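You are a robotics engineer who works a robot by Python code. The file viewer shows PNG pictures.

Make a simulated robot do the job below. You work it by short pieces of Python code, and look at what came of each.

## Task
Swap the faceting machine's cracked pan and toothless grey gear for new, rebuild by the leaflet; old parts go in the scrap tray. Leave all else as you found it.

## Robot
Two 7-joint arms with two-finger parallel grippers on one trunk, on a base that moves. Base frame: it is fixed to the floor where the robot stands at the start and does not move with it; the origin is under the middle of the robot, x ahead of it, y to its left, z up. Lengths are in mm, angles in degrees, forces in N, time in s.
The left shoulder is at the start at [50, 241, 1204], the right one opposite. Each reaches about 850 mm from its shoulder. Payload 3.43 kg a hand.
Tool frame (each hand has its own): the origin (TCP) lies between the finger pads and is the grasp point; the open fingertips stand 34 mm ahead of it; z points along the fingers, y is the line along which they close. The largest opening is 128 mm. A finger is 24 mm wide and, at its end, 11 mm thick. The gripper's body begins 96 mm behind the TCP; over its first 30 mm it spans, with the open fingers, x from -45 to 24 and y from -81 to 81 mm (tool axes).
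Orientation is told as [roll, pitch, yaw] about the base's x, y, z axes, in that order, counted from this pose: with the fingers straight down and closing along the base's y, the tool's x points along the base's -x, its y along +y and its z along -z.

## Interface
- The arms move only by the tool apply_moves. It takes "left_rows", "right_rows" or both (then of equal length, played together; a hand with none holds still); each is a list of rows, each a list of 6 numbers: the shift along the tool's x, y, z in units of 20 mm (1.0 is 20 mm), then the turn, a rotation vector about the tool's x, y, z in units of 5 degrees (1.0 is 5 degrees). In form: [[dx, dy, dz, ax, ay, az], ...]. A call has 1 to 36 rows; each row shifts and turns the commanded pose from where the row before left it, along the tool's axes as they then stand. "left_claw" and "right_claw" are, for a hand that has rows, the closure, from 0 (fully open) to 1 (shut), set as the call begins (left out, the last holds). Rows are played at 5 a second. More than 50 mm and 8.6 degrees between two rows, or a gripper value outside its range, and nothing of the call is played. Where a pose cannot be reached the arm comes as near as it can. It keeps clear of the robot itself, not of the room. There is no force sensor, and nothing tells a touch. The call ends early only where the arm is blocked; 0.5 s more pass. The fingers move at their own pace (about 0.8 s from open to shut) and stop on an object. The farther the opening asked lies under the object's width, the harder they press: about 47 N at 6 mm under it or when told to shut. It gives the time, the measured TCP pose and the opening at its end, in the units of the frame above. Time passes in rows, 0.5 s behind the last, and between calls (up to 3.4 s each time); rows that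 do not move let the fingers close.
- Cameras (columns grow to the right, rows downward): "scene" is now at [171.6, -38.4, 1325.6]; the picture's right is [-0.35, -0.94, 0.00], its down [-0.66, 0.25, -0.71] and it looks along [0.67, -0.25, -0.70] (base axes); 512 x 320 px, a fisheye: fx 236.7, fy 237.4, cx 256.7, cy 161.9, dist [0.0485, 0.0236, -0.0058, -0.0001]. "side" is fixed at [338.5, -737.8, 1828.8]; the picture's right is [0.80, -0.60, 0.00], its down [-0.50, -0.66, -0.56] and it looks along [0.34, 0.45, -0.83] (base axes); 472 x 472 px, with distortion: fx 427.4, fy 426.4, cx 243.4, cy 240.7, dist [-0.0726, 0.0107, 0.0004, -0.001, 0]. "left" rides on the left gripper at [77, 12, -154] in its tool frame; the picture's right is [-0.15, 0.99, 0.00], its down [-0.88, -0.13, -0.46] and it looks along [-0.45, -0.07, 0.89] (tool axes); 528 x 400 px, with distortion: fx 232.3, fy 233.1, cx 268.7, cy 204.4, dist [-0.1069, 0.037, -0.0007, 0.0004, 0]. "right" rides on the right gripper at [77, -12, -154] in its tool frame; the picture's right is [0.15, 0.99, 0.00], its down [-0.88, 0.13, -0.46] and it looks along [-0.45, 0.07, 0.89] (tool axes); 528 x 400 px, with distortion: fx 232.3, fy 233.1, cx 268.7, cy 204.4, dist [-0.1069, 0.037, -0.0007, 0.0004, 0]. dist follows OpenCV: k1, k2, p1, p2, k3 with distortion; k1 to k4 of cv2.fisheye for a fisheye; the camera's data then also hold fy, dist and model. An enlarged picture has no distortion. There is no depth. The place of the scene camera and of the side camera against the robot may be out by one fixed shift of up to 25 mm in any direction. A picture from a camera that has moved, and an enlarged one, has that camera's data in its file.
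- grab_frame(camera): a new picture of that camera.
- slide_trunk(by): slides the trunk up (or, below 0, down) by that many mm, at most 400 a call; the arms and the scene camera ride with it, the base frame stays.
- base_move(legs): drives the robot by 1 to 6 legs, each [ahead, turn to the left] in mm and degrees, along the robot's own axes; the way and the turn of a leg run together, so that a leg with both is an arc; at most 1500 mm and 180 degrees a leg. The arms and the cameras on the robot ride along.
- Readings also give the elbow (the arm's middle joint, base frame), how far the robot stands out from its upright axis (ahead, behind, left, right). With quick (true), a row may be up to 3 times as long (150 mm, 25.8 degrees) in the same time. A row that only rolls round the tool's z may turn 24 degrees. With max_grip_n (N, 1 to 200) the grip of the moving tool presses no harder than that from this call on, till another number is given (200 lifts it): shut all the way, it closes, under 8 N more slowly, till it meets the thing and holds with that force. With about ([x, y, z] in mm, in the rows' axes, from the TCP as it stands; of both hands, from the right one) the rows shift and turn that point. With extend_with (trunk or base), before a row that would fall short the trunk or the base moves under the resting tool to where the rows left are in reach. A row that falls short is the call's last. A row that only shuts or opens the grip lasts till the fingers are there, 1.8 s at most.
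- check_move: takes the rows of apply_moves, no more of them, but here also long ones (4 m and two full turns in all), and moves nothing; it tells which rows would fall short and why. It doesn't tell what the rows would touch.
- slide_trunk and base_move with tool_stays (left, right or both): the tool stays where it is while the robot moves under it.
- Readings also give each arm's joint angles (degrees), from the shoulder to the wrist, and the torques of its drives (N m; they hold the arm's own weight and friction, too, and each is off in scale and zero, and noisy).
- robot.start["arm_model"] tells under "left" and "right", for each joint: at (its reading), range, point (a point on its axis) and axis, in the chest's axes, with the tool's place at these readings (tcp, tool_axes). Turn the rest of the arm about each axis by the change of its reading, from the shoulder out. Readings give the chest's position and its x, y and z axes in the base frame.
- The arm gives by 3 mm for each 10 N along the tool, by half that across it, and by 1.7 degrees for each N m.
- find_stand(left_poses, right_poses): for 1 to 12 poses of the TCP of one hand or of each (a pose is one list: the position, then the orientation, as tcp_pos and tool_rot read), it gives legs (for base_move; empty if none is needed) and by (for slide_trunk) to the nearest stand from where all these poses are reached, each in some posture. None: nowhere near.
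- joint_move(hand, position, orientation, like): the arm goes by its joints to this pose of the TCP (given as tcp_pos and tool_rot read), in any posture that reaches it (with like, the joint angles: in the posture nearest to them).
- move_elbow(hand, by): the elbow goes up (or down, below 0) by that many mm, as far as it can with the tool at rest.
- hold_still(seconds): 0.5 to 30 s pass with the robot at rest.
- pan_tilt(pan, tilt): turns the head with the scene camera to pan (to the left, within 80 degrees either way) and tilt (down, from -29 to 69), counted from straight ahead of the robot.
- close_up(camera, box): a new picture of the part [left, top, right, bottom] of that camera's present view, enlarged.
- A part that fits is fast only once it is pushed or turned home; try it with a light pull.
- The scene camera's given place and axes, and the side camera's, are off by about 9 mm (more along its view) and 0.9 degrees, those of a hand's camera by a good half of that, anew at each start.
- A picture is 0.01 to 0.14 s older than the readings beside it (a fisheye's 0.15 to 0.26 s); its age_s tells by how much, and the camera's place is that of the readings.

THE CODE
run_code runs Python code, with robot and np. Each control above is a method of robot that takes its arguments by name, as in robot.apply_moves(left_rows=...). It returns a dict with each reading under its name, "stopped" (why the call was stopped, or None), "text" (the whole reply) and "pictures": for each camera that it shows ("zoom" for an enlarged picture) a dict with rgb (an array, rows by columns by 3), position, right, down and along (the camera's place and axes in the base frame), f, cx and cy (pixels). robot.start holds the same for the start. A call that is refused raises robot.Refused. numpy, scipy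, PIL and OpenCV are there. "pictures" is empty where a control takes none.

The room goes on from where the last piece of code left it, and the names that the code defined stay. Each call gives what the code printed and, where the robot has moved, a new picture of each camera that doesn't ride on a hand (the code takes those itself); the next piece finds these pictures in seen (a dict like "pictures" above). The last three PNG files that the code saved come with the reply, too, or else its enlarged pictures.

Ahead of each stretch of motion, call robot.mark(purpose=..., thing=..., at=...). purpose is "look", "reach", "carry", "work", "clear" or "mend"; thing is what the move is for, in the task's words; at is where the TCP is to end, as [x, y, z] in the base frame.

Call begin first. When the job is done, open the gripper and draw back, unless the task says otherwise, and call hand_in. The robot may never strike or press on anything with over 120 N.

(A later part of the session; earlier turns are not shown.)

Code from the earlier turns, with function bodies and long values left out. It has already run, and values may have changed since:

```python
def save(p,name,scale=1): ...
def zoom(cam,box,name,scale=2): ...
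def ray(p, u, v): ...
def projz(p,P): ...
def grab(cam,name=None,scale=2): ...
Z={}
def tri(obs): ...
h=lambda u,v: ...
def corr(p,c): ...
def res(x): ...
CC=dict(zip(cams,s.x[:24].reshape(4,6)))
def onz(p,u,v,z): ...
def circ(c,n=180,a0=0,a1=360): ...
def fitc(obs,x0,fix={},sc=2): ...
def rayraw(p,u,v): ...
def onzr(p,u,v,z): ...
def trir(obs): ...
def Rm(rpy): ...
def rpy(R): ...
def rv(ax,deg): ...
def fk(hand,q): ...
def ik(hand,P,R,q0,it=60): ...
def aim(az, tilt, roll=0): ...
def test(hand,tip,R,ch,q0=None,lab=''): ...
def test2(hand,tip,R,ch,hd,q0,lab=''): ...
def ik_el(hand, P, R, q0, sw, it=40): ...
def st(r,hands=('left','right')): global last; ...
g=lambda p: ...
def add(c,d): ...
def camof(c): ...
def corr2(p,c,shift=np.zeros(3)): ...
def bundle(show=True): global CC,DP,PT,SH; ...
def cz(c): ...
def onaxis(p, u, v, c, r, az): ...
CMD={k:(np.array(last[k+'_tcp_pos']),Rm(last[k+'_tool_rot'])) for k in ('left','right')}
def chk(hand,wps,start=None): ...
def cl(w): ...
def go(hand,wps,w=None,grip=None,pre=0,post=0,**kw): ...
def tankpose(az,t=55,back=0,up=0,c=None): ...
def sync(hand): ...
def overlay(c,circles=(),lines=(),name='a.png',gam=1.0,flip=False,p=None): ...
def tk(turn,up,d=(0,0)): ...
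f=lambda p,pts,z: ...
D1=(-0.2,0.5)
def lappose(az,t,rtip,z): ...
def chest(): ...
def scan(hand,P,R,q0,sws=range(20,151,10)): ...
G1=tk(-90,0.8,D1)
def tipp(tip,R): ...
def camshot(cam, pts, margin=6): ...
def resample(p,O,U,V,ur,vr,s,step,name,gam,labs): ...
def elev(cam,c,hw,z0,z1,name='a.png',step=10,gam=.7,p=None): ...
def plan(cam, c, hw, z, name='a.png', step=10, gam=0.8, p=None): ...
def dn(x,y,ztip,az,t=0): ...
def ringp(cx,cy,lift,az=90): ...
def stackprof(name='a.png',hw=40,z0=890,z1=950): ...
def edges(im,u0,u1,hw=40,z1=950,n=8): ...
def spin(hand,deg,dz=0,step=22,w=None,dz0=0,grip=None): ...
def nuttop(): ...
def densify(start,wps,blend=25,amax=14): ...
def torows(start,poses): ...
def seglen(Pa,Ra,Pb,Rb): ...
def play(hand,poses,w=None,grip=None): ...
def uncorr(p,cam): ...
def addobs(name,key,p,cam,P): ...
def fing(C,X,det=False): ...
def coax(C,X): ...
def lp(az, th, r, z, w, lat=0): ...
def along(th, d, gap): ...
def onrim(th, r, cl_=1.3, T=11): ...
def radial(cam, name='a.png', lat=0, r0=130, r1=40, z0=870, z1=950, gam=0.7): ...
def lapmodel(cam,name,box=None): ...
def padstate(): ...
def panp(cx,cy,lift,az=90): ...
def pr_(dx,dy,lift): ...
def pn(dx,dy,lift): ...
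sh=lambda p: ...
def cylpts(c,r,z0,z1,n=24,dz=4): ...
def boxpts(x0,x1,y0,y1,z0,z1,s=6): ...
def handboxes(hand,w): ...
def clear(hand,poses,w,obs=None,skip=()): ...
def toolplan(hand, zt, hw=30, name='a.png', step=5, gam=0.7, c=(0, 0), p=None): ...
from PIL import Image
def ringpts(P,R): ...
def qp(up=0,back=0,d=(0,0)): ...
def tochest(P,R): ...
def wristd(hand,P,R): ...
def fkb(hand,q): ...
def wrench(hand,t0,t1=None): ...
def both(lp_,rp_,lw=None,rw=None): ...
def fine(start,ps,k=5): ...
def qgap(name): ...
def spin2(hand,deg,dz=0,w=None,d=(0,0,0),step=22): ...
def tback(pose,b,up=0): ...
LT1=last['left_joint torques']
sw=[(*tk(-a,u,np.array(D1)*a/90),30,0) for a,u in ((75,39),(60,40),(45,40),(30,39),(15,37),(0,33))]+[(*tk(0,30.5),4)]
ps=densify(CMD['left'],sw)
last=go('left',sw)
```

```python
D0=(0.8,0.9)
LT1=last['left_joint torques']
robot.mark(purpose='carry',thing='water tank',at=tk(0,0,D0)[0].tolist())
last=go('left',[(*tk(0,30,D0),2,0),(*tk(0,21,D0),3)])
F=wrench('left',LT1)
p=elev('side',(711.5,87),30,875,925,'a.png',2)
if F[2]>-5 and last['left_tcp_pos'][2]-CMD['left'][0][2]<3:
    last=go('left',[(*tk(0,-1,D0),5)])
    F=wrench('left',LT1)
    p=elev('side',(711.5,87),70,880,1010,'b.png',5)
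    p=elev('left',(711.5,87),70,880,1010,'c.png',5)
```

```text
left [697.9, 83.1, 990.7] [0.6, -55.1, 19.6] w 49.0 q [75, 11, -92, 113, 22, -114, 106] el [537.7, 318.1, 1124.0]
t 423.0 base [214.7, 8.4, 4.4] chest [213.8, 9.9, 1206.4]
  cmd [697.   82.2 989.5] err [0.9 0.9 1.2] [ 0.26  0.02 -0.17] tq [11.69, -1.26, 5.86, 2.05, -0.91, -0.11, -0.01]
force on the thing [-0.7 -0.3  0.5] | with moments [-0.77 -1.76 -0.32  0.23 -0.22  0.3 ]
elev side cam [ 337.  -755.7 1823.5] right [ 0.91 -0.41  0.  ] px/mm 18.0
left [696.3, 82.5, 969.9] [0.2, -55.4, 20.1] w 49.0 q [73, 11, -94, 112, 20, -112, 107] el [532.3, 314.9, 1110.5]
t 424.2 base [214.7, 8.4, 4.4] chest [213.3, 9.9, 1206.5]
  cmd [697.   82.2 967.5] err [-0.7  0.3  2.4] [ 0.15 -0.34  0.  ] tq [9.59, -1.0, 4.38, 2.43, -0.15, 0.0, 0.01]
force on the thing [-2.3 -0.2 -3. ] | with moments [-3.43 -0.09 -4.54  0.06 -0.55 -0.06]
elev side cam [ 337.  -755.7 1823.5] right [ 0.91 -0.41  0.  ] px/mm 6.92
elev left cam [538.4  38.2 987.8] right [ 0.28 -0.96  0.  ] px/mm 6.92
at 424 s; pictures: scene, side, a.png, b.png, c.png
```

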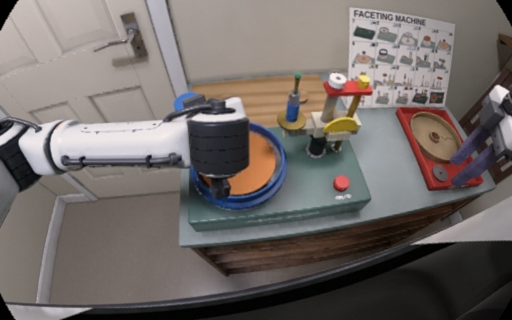

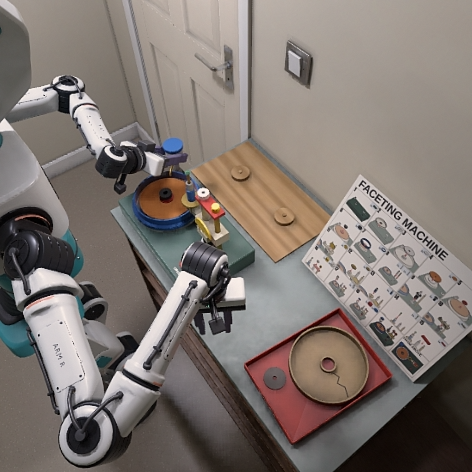

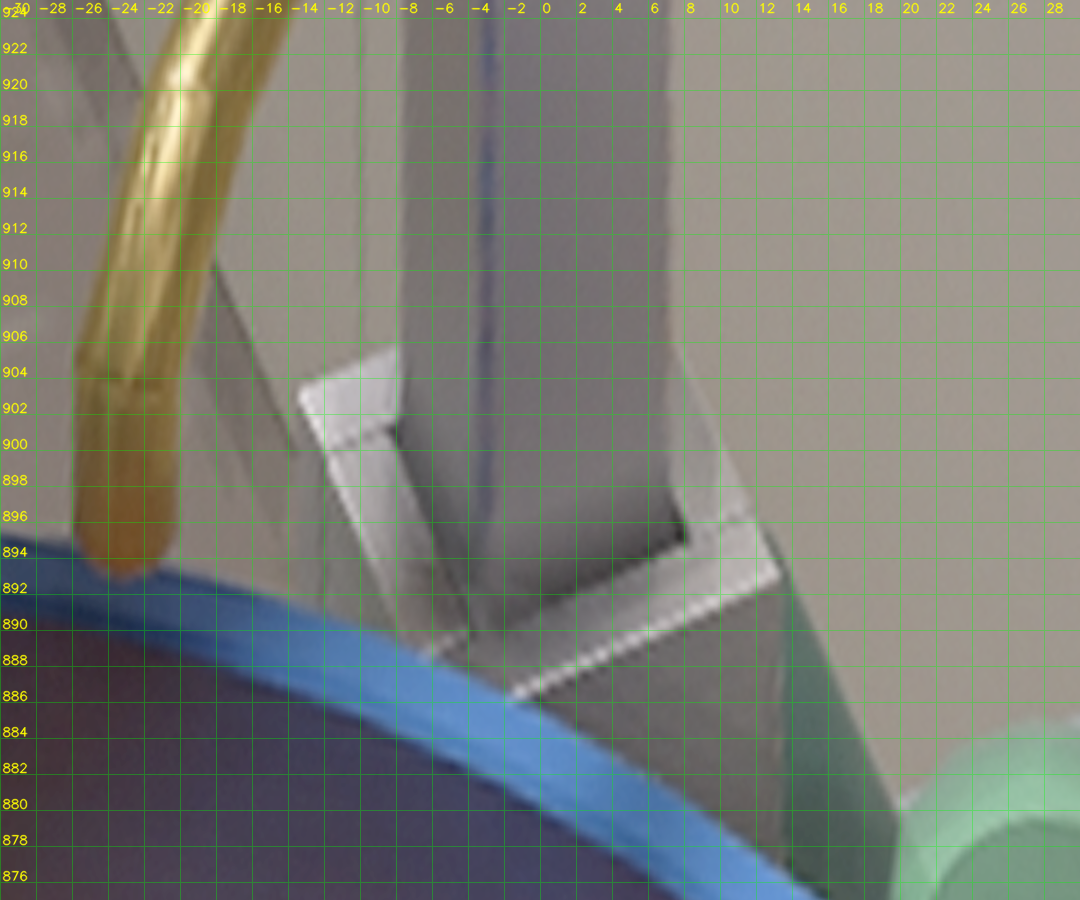

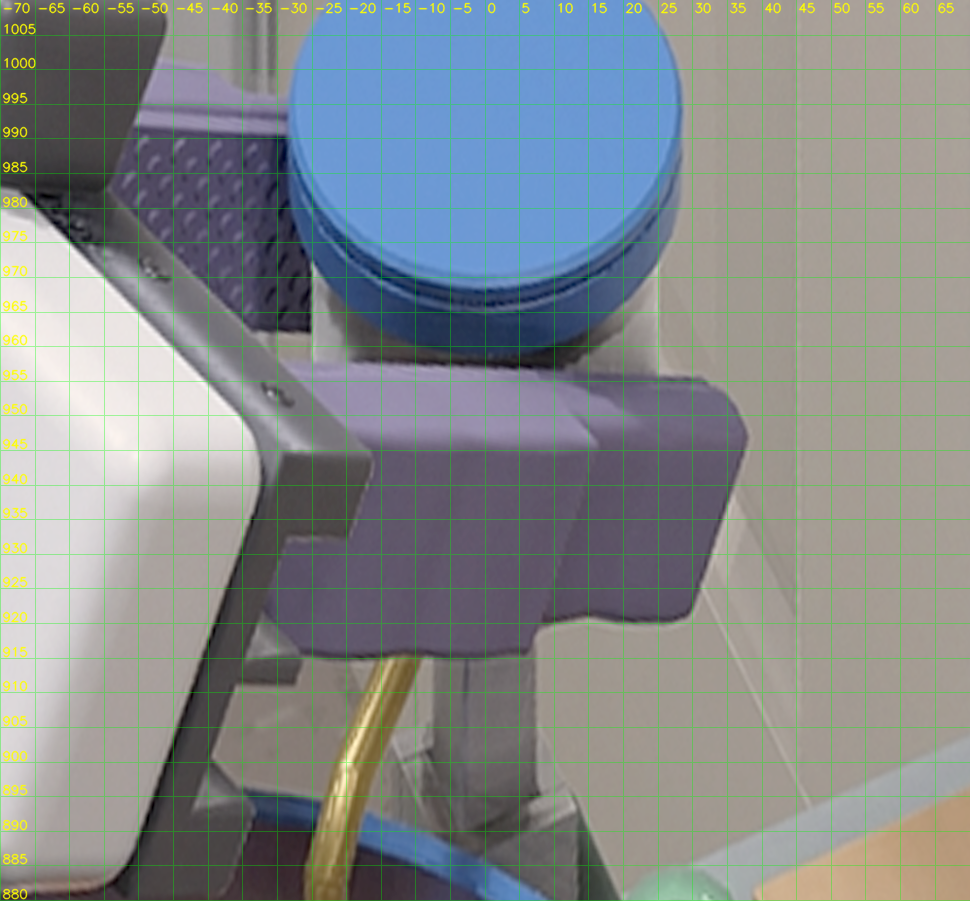

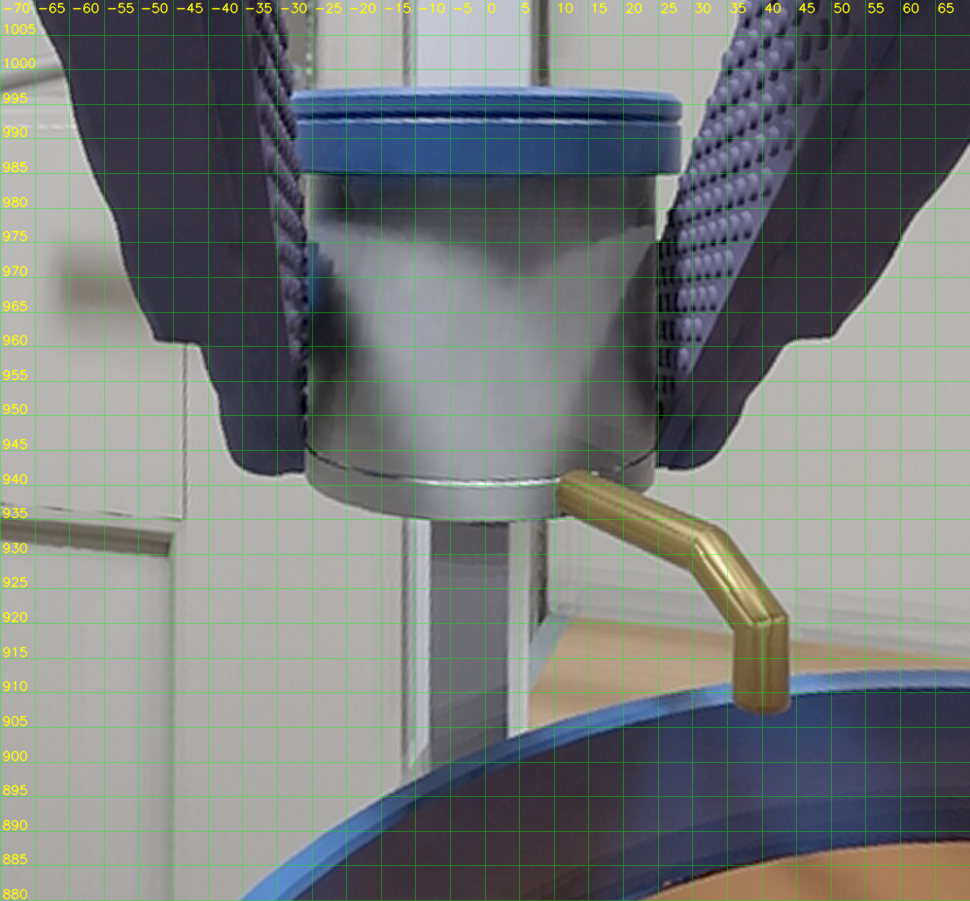

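```python
robot.mark(purpose='work',thing='water tank',at=tk(0,-10,D0)[0].tolist())
last=go('left',[(*tk(0,-11,D0),3)])
F=wrench('left',LT1)
pa=elev('side',(711.5,87),35,945,1000,'a.png',2)
last=go('left',[(*tk(0,4,D0),4)])
F=wrench('left',LT1)
pb=elev('side',(711.5,87),35,945,1000,'b.png',2)
```

```text
left [695.8, 82.8, 968.5] [0.3, -56.0, 20.1] w 49.0 q [72, 11, -94, 112, 19, -112, 107] el [534.3, 314.3, 1110.1]
t 425.2 base [214.7, 8.4, 4.4] chest [210.1, 9.2, 1205.4]
  cmd [697.   82.2 957.5] err [-1.2  0.6 11. ] [ 0.4  -0.88  0.09] tq [1.97, -0.55, 0.35, 0.11, 2.56, 2.14, 0.13]
force on the thing [  3.8  -3.4 -23.3] | with moments [  3.51  -4.59 -24.1    0.06  -0.2    0.34]
elev side cam [ 337.  -755.7 1823.5] right [ 0.91 -0.41  0.  ] px/mm 15.71
left [696.7, 82.6, 972.9] [0.6, -55.0, 19.7] w 49.0 q [73, 11, -94, 112, 20, -112, 107] el [539.0, 316.3, 1116.1]
t 426.3 base [214.7, 8.4, 4.4] chest [214.6, 8.8, 1207.8]
  cmd [697.   82.2 972.5] err [-0.3  0.4  0.4] [ 0.22  0.12 -0.07] tq [12.18, -1.0, 5.57, 2.53, -1.04, -0.24, -0.01]
force on the thing [-1.3 -0.   1.6] | with moments [-2.51  0.44  0.19  0.02 -0.53 -0.15]
elev side cam [ 337.  -755.7 1823.5] right [ 0.91 -0.41  0.  ] px/mm 15.71
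at 426 s; pictures: scene, side, a.png, b.png
```

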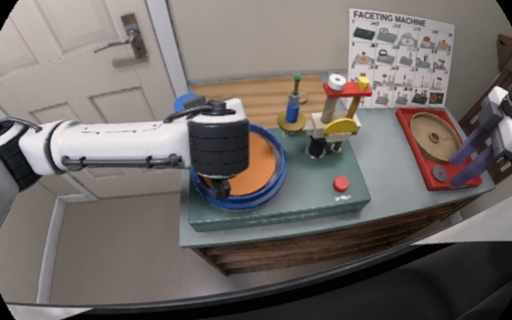

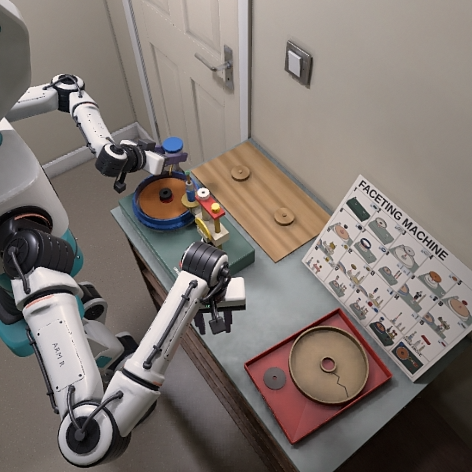

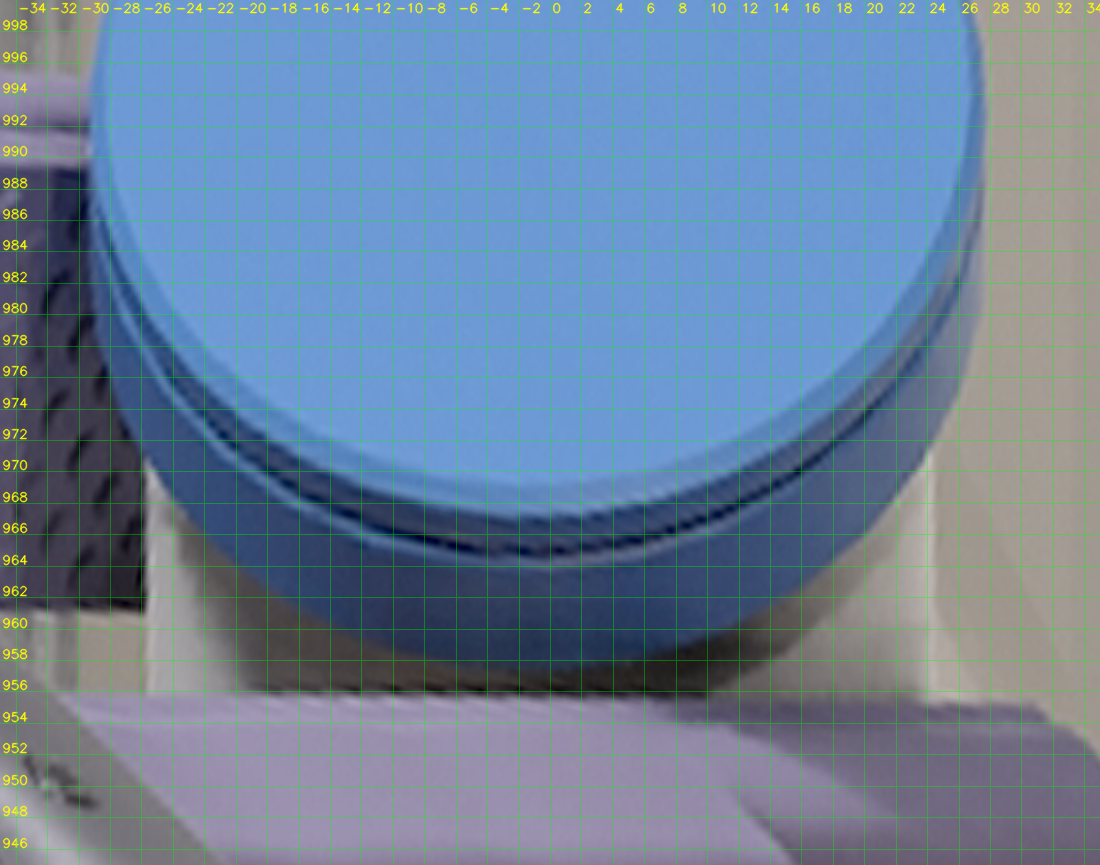

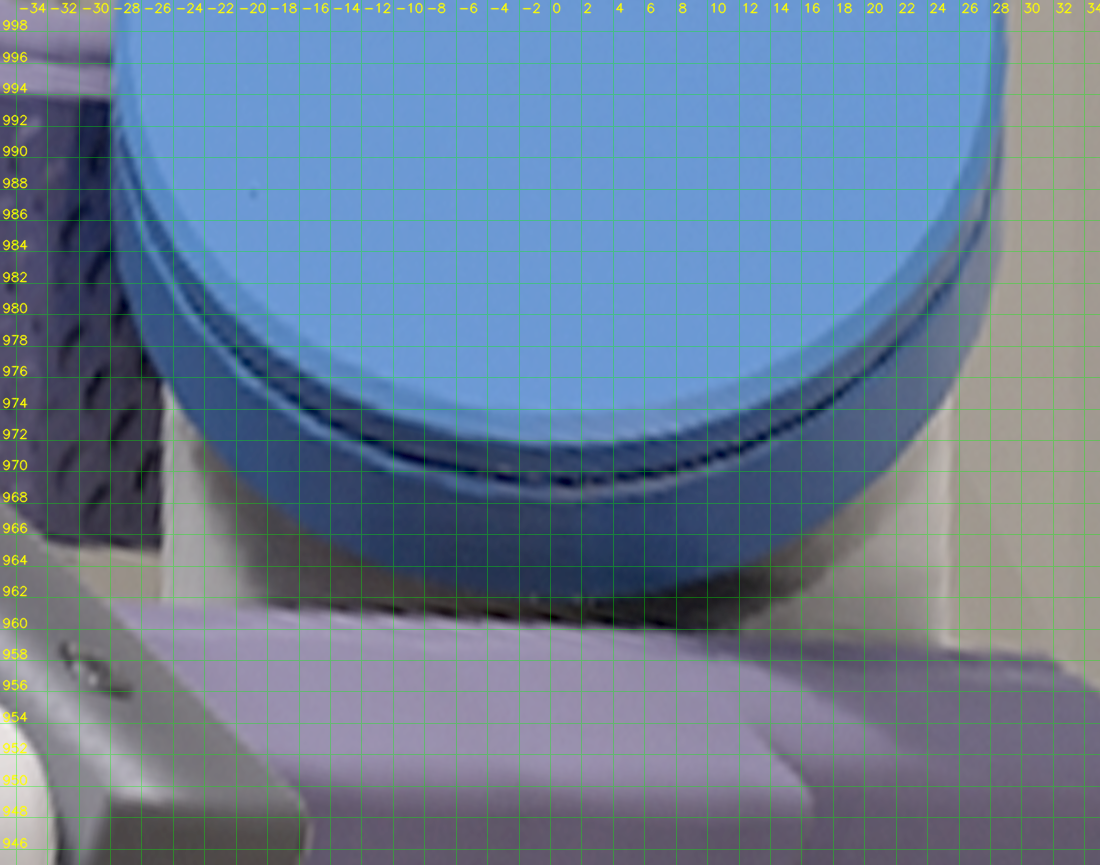

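```python
found=[]
def walk(o,name,d=0):
    if isinstance(o,dict):
        if 'rgb' in o and 'position' in o: found.append((name,o));return
        if d<3:
            for k,v in o.items(): walk(v,f'{name}[{k!r}]',d+1)
    elif isinstance(o,(list,tuple)) and d<3 and len(o)<200:
        for i,v in enumerate(o): walk(v,f'{name}[{i}]',d+1)
for k,v in list(globals().items()):
    if k not in('found','__builtins__'): walk(v,k)
for n,o in found: print(n,np.round(o['position']).tolist(),o['rgb'].shape,round(o['f']),{k:o[k] for k in o if k in('time_s','t','cam')})
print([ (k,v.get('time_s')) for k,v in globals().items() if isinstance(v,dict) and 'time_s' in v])
```

```text
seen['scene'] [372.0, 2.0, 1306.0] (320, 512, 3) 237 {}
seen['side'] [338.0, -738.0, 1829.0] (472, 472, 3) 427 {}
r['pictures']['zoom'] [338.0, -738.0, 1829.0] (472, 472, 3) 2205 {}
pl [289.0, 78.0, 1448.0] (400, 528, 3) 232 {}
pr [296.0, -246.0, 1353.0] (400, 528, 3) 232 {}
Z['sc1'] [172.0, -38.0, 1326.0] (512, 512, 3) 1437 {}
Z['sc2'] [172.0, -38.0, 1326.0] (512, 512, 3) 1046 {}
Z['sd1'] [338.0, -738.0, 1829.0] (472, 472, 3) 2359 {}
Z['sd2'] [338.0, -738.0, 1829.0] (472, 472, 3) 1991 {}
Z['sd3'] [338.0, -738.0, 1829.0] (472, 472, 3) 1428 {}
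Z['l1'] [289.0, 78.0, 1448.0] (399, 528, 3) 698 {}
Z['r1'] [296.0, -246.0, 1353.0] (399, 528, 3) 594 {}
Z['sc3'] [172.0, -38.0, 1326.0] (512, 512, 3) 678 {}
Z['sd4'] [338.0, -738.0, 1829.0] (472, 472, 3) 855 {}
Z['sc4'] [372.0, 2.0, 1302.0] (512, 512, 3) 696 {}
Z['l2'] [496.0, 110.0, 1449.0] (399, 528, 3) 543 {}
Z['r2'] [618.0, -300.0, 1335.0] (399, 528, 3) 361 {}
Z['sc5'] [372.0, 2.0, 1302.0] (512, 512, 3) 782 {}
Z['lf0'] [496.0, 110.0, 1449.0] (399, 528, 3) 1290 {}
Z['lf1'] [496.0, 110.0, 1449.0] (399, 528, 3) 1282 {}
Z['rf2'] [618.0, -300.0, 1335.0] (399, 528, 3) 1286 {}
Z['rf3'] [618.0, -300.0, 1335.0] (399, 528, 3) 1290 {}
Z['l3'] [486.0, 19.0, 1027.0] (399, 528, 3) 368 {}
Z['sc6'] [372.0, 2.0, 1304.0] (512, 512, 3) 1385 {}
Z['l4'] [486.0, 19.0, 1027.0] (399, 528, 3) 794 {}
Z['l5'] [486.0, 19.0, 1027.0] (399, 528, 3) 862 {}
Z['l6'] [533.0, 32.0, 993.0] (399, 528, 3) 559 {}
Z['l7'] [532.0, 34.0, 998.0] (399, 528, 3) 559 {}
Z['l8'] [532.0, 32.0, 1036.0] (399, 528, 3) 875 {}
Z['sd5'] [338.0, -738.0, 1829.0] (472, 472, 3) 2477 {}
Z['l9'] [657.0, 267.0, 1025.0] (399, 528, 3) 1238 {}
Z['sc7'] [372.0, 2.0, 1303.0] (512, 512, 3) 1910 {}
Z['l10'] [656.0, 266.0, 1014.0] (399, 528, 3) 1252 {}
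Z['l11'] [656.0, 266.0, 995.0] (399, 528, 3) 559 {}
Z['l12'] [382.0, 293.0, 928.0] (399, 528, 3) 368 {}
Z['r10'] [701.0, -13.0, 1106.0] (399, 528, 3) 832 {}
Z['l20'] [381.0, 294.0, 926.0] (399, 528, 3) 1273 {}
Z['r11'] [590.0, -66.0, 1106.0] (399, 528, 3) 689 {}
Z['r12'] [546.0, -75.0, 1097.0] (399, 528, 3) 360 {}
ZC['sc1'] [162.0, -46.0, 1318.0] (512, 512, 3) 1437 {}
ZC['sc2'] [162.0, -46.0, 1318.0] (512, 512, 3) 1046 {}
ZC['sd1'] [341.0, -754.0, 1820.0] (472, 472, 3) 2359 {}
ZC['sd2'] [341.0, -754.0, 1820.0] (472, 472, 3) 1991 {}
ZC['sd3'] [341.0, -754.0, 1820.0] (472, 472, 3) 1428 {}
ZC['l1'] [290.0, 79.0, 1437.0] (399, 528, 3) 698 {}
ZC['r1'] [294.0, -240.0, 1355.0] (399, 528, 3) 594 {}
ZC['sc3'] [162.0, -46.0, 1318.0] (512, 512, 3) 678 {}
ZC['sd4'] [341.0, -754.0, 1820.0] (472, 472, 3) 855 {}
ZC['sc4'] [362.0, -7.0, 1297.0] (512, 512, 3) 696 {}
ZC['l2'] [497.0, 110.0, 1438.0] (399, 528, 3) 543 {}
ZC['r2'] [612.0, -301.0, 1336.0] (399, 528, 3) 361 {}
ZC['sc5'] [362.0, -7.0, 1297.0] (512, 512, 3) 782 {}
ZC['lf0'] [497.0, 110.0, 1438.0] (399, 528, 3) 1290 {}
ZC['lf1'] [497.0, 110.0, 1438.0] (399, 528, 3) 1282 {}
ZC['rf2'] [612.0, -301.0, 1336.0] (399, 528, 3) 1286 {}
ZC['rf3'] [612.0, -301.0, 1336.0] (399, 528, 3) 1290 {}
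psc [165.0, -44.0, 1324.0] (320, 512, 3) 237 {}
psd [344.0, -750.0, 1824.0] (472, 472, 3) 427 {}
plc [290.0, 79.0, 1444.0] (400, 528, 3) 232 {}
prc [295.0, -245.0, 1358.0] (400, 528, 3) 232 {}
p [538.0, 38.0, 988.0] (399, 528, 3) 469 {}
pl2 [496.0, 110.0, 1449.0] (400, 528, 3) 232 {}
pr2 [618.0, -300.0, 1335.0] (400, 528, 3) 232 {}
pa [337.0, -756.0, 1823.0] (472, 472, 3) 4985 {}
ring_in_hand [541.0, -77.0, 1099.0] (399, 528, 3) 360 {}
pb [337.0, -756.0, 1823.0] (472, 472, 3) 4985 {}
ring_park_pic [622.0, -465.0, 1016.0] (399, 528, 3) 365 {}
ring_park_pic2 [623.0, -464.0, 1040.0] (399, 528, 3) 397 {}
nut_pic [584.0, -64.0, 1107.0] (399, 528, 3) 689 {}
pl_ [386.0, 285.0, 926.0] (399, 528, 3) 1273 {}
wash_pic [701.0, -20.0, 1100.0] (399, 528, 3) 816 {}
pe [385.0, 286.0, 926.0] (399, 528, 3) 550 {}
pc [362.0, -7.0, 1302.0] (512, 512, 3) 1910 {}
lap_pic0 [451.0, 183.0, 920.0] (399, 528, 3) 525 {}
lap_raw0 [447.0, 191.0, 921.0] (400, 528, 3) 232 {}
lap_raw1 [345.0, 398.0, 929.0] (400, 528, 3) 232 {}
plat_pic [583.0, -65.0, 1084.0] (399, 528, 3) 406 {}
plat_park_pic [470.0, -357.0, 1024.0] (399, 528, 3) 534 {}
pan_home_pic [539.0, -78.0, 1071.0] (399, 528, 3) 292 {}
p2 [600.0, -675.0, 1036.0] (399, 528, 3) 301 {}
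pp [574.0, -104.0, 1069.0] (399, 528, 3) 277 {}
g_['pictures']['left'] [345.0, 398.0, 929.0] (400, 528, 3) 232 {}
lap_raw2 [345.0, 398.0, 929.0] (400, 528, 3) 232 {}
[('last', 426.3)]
at 426 s; pictures: none, as the robot has not moved
```

```python
cur=robot.grab_frame(camera='left')['pictures']['left']
def side_by_side(ims,name,s=1.3):
    h=max(i.shape[0] for i in ims);im=np.hstack([np.pad(i,((0,h-i.shape[0]),(0,4),(0,0))) for i in ims]).astype(np.uint8)
    Image.fromarray(im).resize((int(im.shape[1]*s),int(h*s)),Image.LANCZOS).save(name)
side_by_side([Z['l6']['rgb'],Z['l7']['rgb']],'a.png')
side_by_side([Z['sd1']['rgb'],Z['sd2']['rgb'],Z['sd5']['rgb']],'b.png',1)
side_by_side([Z['l4']['rgb'],Z['l5']['rgb'],Z['l11']['rgb']],'c.png',0.9)
```

```text
at 426 s; pictures: a.png, b.png, c.png
```

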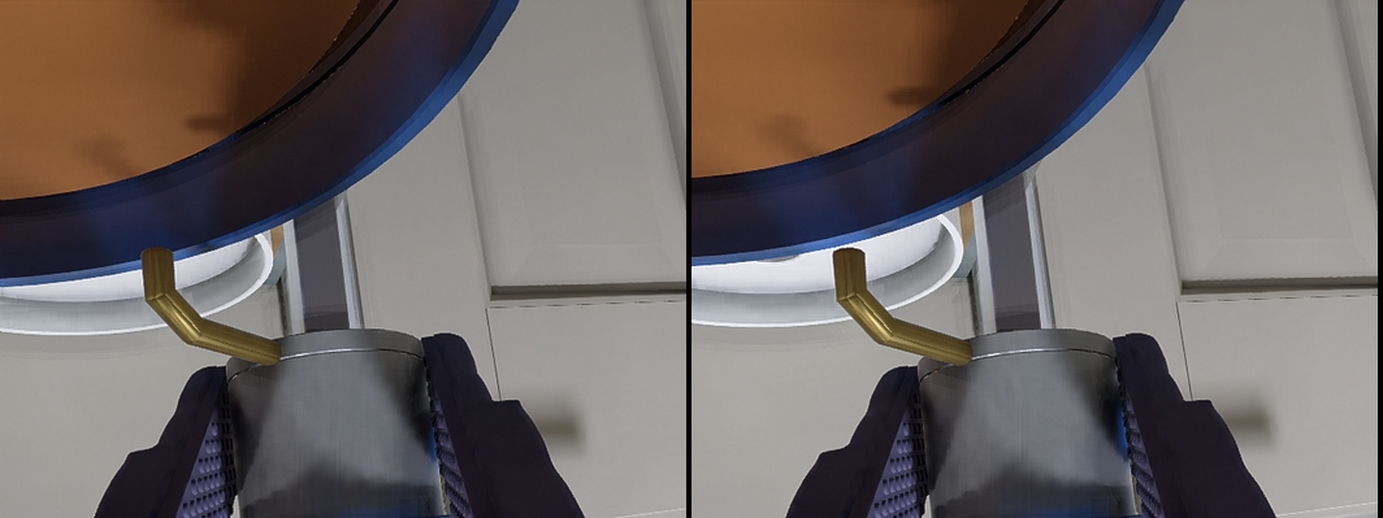

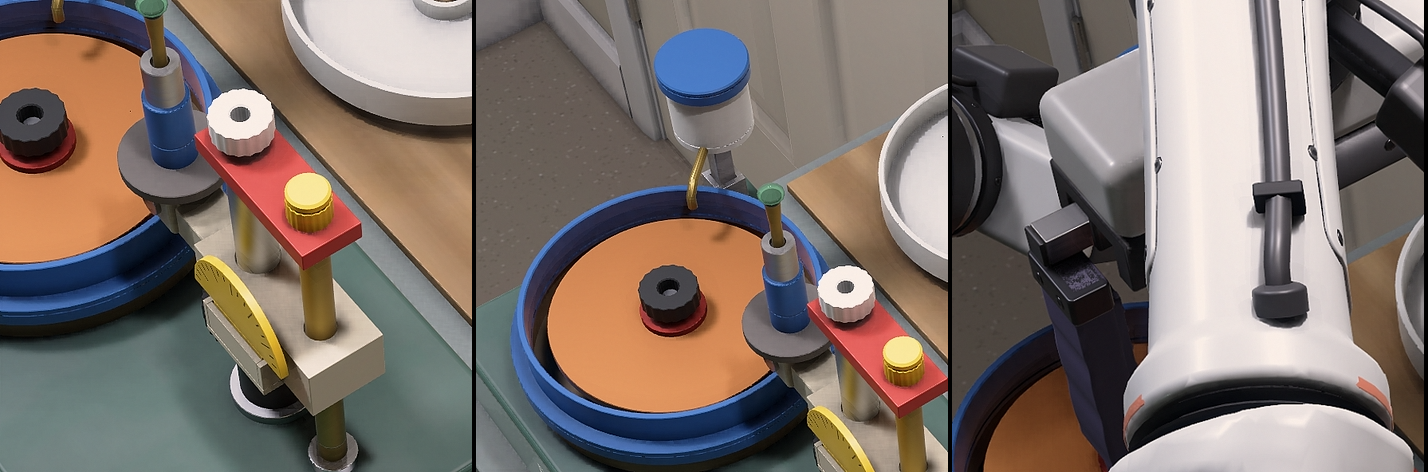

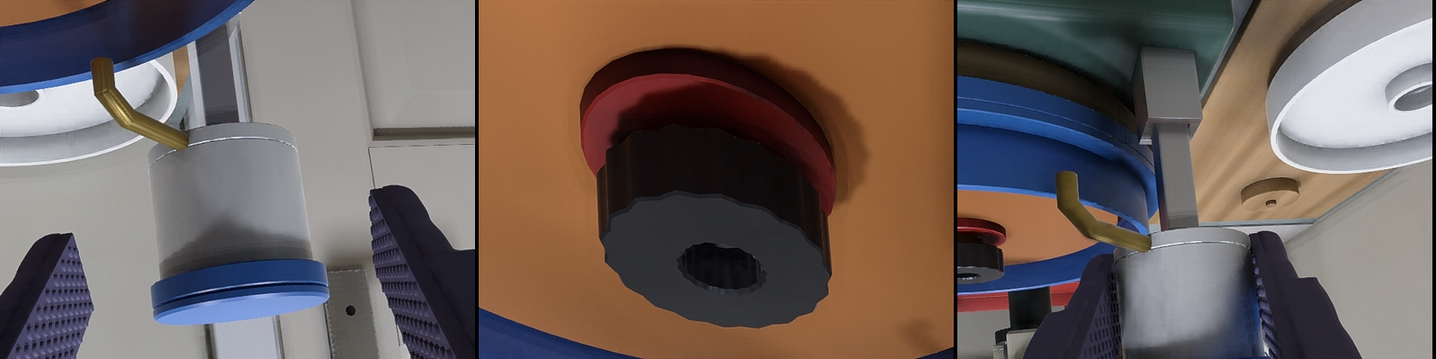

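```python
robot.mark(purpose='work',thing='water tank',at=tk(0,-4,D0)[0].tolist())
last=go('left',[(*tk(0,-4,(0.5,0.6)),3)])
F=wrench('left',LT1)
robot.mark(purpose='clear',thing='water tank',at=tk(0,-1,D0)[0].tolist())
last=go('left',[(*tk(0,-1.5,(0.5,0.6)),3)],w=80,post=2)
base=tk(0,0,D0)
Lw=[(*tback(base,30,2),14),(tback(base,62,10)[0],aim(17,52),25),(np.array([600,130,1060.]),aim(0,45),35),(np.array([540,250,1040.]),aim(-15,35),40)]
ps=densify(CMD['left'],Lw);clear('left',fine(CMD['left'],ps),80);chk('left',ps)
```

```text
left [697.7, 82.6, 968.7] [0.7, -55.5, 19.5] w 49.0 q [72, 11, -95, 112, 19, -112, 107] el [535.2, 314.7, 1113.9]
t 427.1 base [214.7, 8.4, 4.4] chest [214.0, 8.2, 1207.5]
  cmd [696.7  81.9 964.5] err [1.  0.7 4.2] [ 0.45 -0.33 -0.19] tq [7.26, -1.66, 3.18, 1.56, 0.52, 0.91, 0.18]
force on the thing [ 0.4 -2.3 -9.2] | with moments [ -0.45  -4.35 -11.43   0.28  -0.62   0.5 ]
left [697.5, 82.4, 967.0] [0.5, -54.8, 19.8] w 79.7 q [72, 11, -94, 112, 20, -112, 107] el [533.8, 316.9, 1112.2]
t 427.9 base [214.7, 8.4, 4.4] chest [213.2, 8.4, 1207.1]
  cmd [696.7  81.9 967. ] err [ 0.8  0.5 -0. ] [ 0.1   0.29 -0.05] tq [11.24, -0.66, 5.84, 2.69, -0.74, -0.2, -0.01]
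clear {'tank': (12.6, 'f-', 3), 'machine': (23.2, 'f-', 0)} n 60
left hand would fall short: row 8, 9, 10, 11, 12 (row 8: joint 4 at its end (1 is at the shoulder); short by 29.0 mm and 4.0 degrees; the last pose is in reach with the trunk moved by -150.0 mm; with extend_with the robot looks for a place from which the rows are in reach)
at 428 s; pictures: scene, side
```

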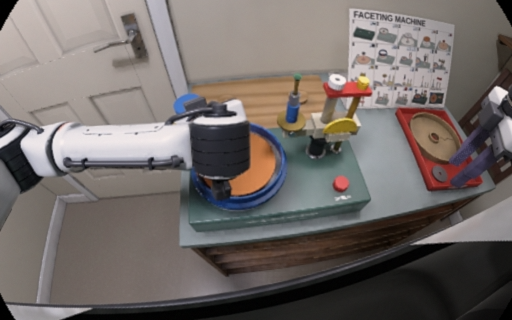

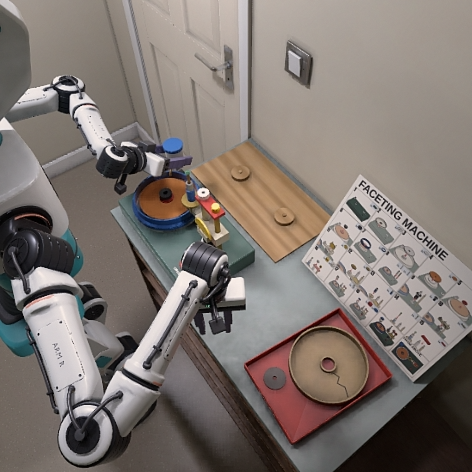

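```python
Lw=[(*tback(base,30,2),14),(tback(base,62,12)[0],aim(14,50),25),(np.array([635,125,1065.]),aim(-14,42),35),(np.array([595,270,1050.]),aim(-52,48),40)]
ps=densify(CMD['left'],Lw);clear('left',fine(CMD['left'],ps),80)
r=robot.check_move(left_rows=torows(CMD['left'],ps));print(r['text'][:500])
if 'every row is in reach' in r['text']:
    robot.mark(purpose='clear',thing='water tank',at=Lw[-1][0].tolist())
    last=go('left',Lw)
    old=corr2(Z['sd2'],CC['side'],np.zeros(3))
    elev('side',(711.5,87),70,870,1030,'a.png',5,p=old)
    elev('side',(711.5,87),70,870,1030,'b.png',5)
    p=plan('scene',(640,-70),210,900,'c.png',50)
```

```text
clear {'tank': (12.6, 'f-', 3), 'machine': (23.2, 'f-', 0)} n 80
every row is in reach
left [594.2, 271.1, 1050.8] [0.1, -48.2, -52.3] w 79.7 q [79, 92, -79, 131, 109, -44, -26] el [227.4, 562.2, 1212.4]
t 431.7 base [214.7, 8.4, 4.4] chest [213.3, 8.3, 1207.3]
  cmd [ 595.  270. 1050.] err [-0.8  1.1  0.8] [-0.12 -0.18 -0.23] tq [4.8, 1.07, 5.32, 0.51, 0.18, 0.76, 0.02]
elev side cam [ 337.  -755.7 1823.5] right [ 0.91 -0.41  0.  ] px/mm 5.62
elev side cam [ 337.  -755.7 1823.5] right [ 0.91 -0.41  0.  ] px/mm 5.62
plan scene cam [ 361.7   -6.7 1302.7] px/mm 2.14
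at 432 s; pictures: scene, side, a.png, b.png, c.png
```

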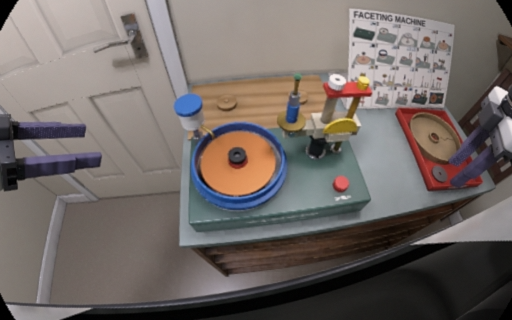

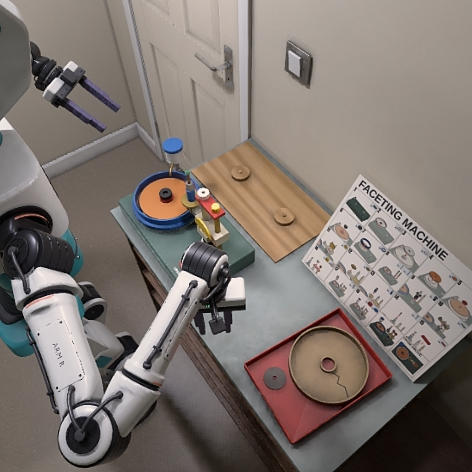

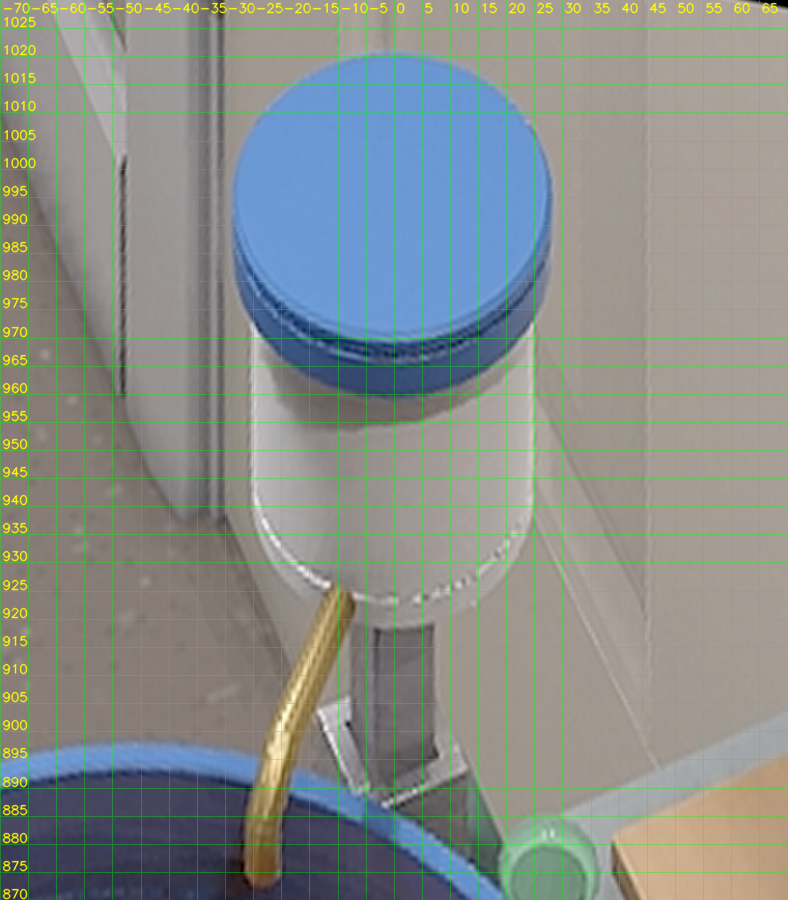

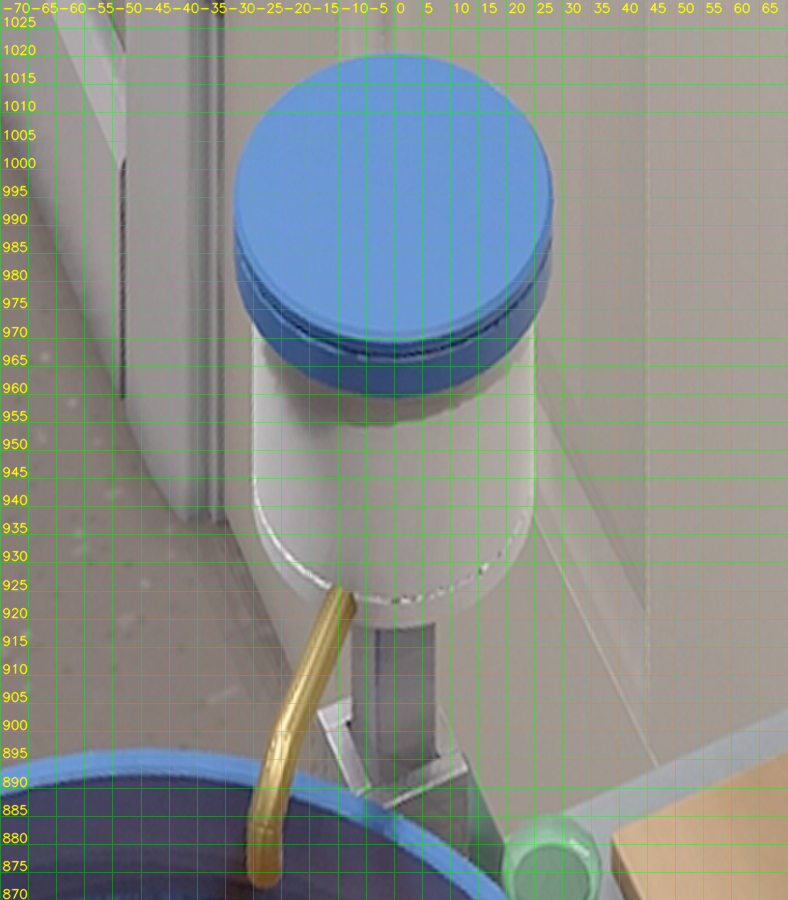

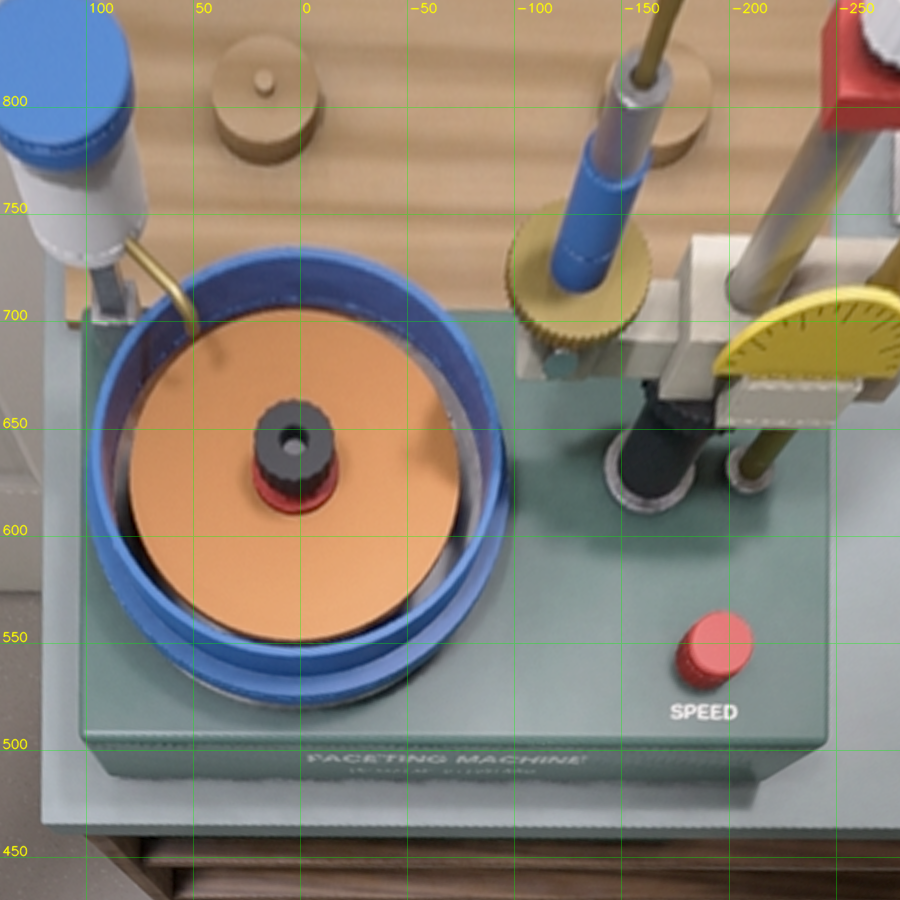

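```python
elev('side',(645,-100),130,860,1110,'a.png',10,p=old);A_=np.array(Image.open('a.png'))
elev('side',(645,-100),130,860,1110,'a.png',10);B_=np.array(Image.open('a.png'))
side_by_side([A_[...,:3],B_[...,:3]],'a.png',0.85)
a=robot.start['pictures']['side']['rgb'];b=robot.grab_frame(camera='side')['pictures']['side']['rgb']
side_by_side([a,b],'b.png',1.6)
p=elev('left',(645,-60),170,850,1110,'c.png',10)
```

```text
elev side cam [ 337.  -755.7 1823.5] right [ 0.91 -0.43  0.  ] px/mm 3.6
elev side cam [ 337.  -755.7 1823.5] right [ 0.9  -0.43  0.  ] px/mm 3.6
elev left cam [ 507.1  405.1 1090.6] right [-0.96 -0.29  0.  ] px/mm 3.24
at 432 s; pictures: a.png, b.png, c.png
```

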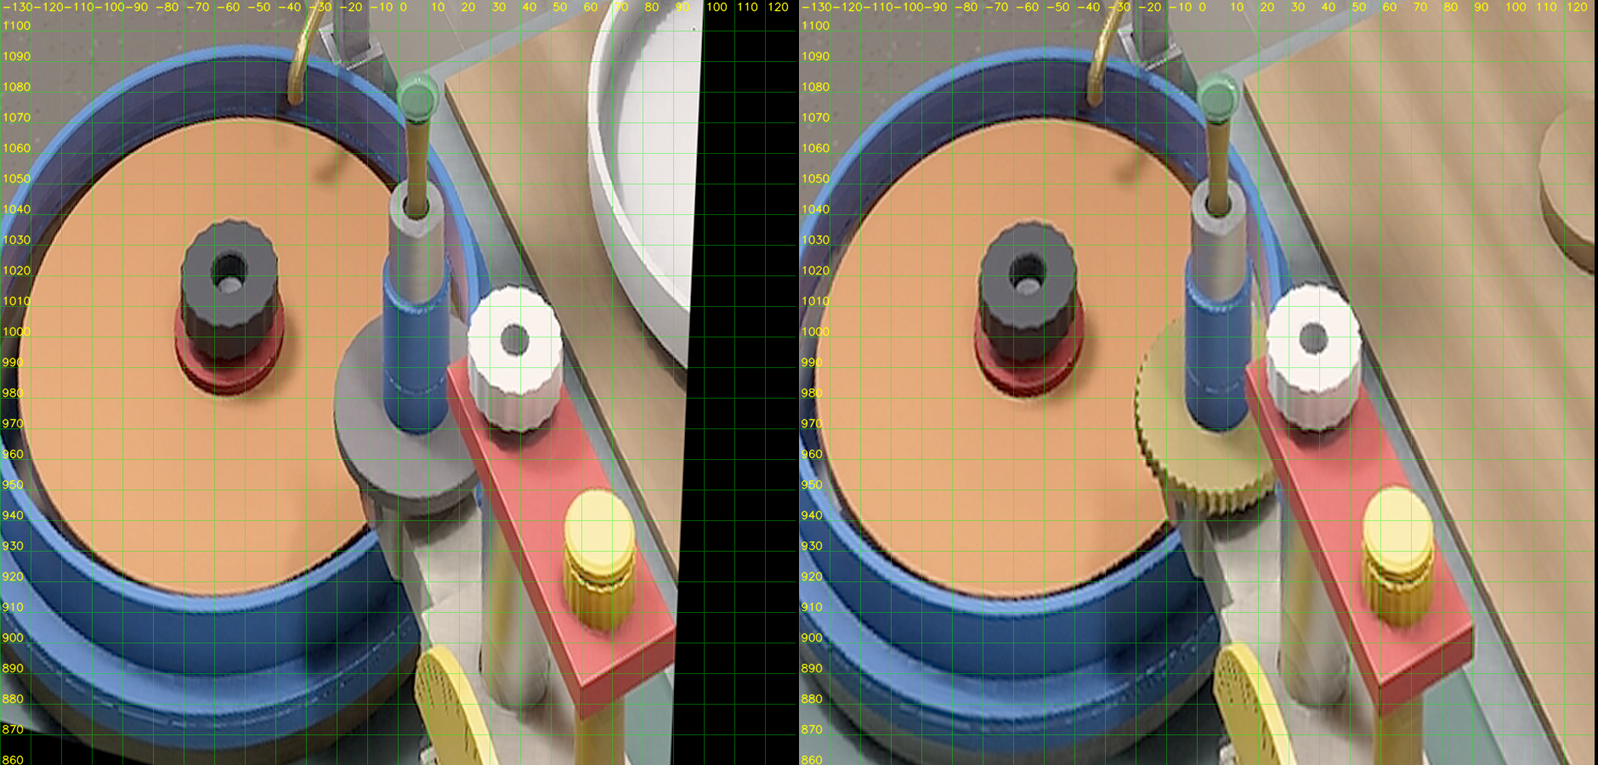

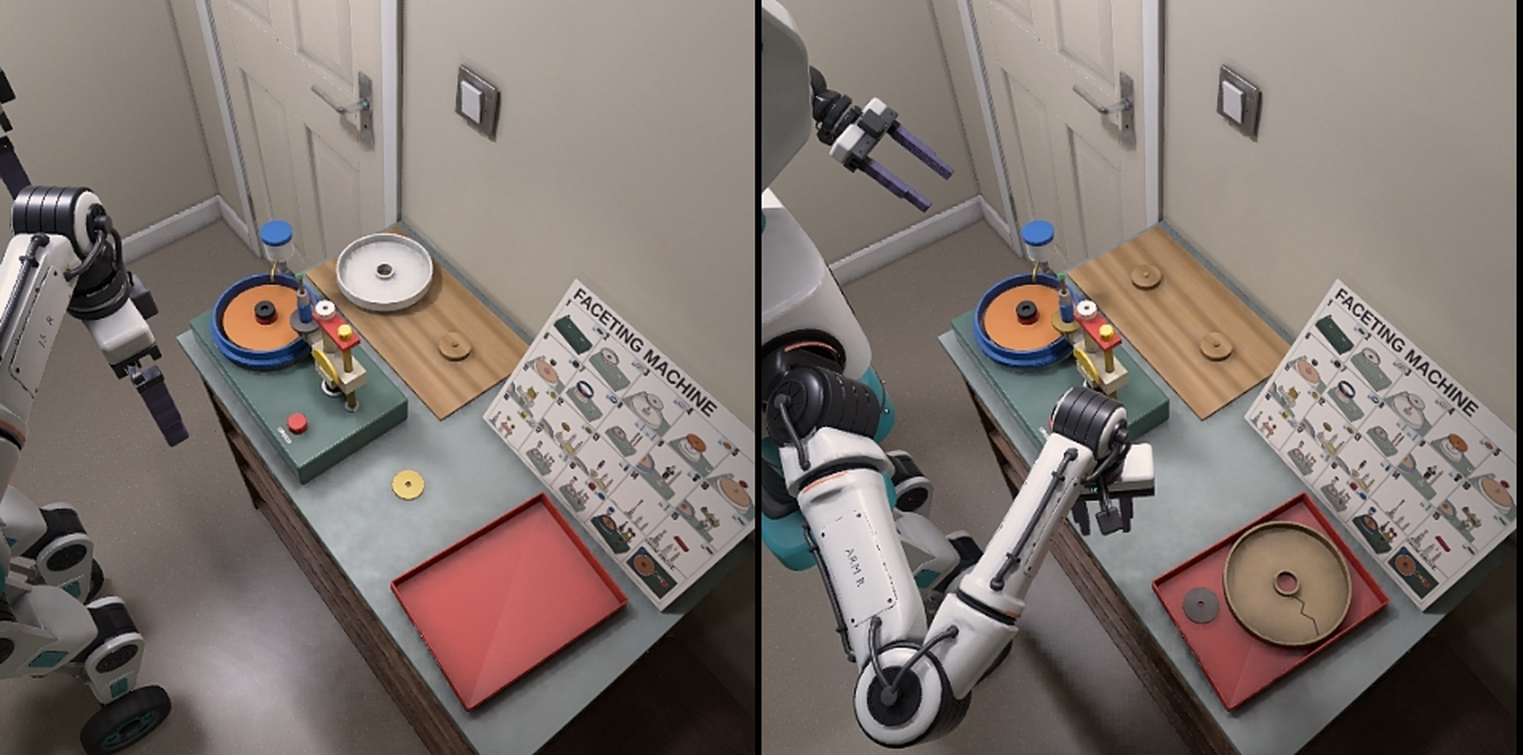

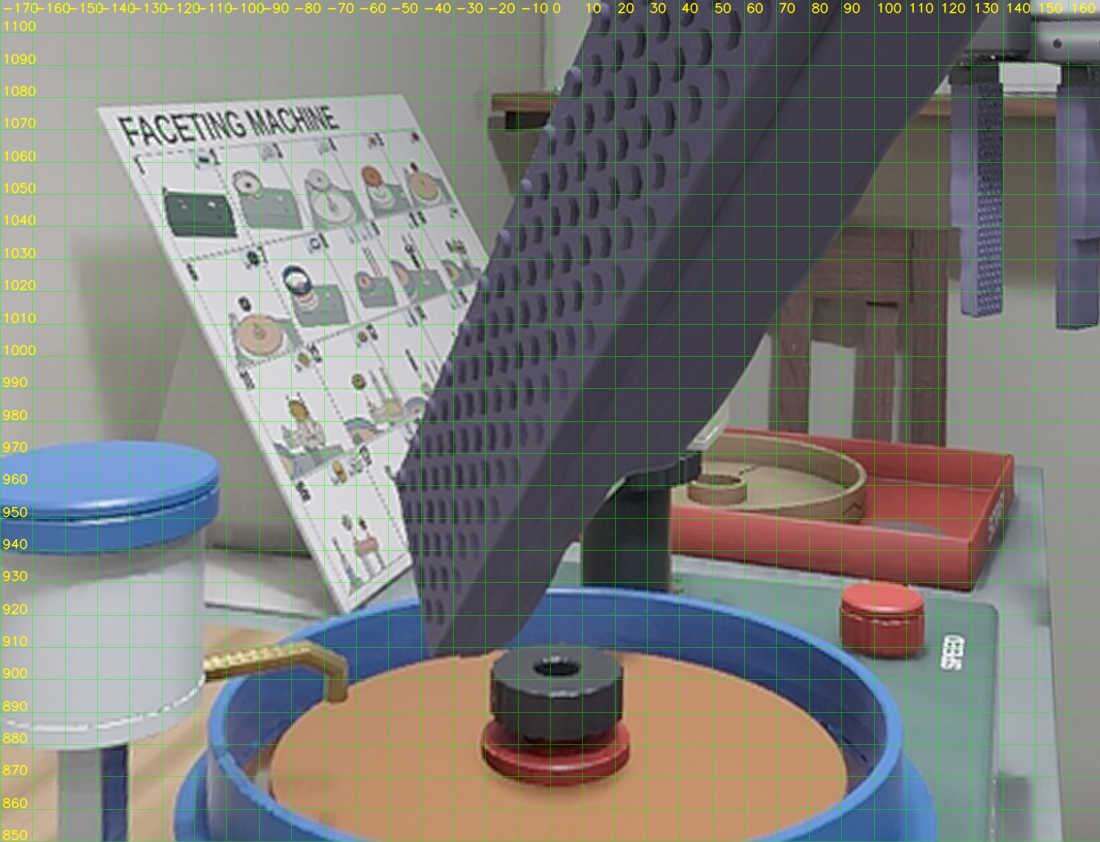

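Request:
hand_in()

```text
Handed in.
```

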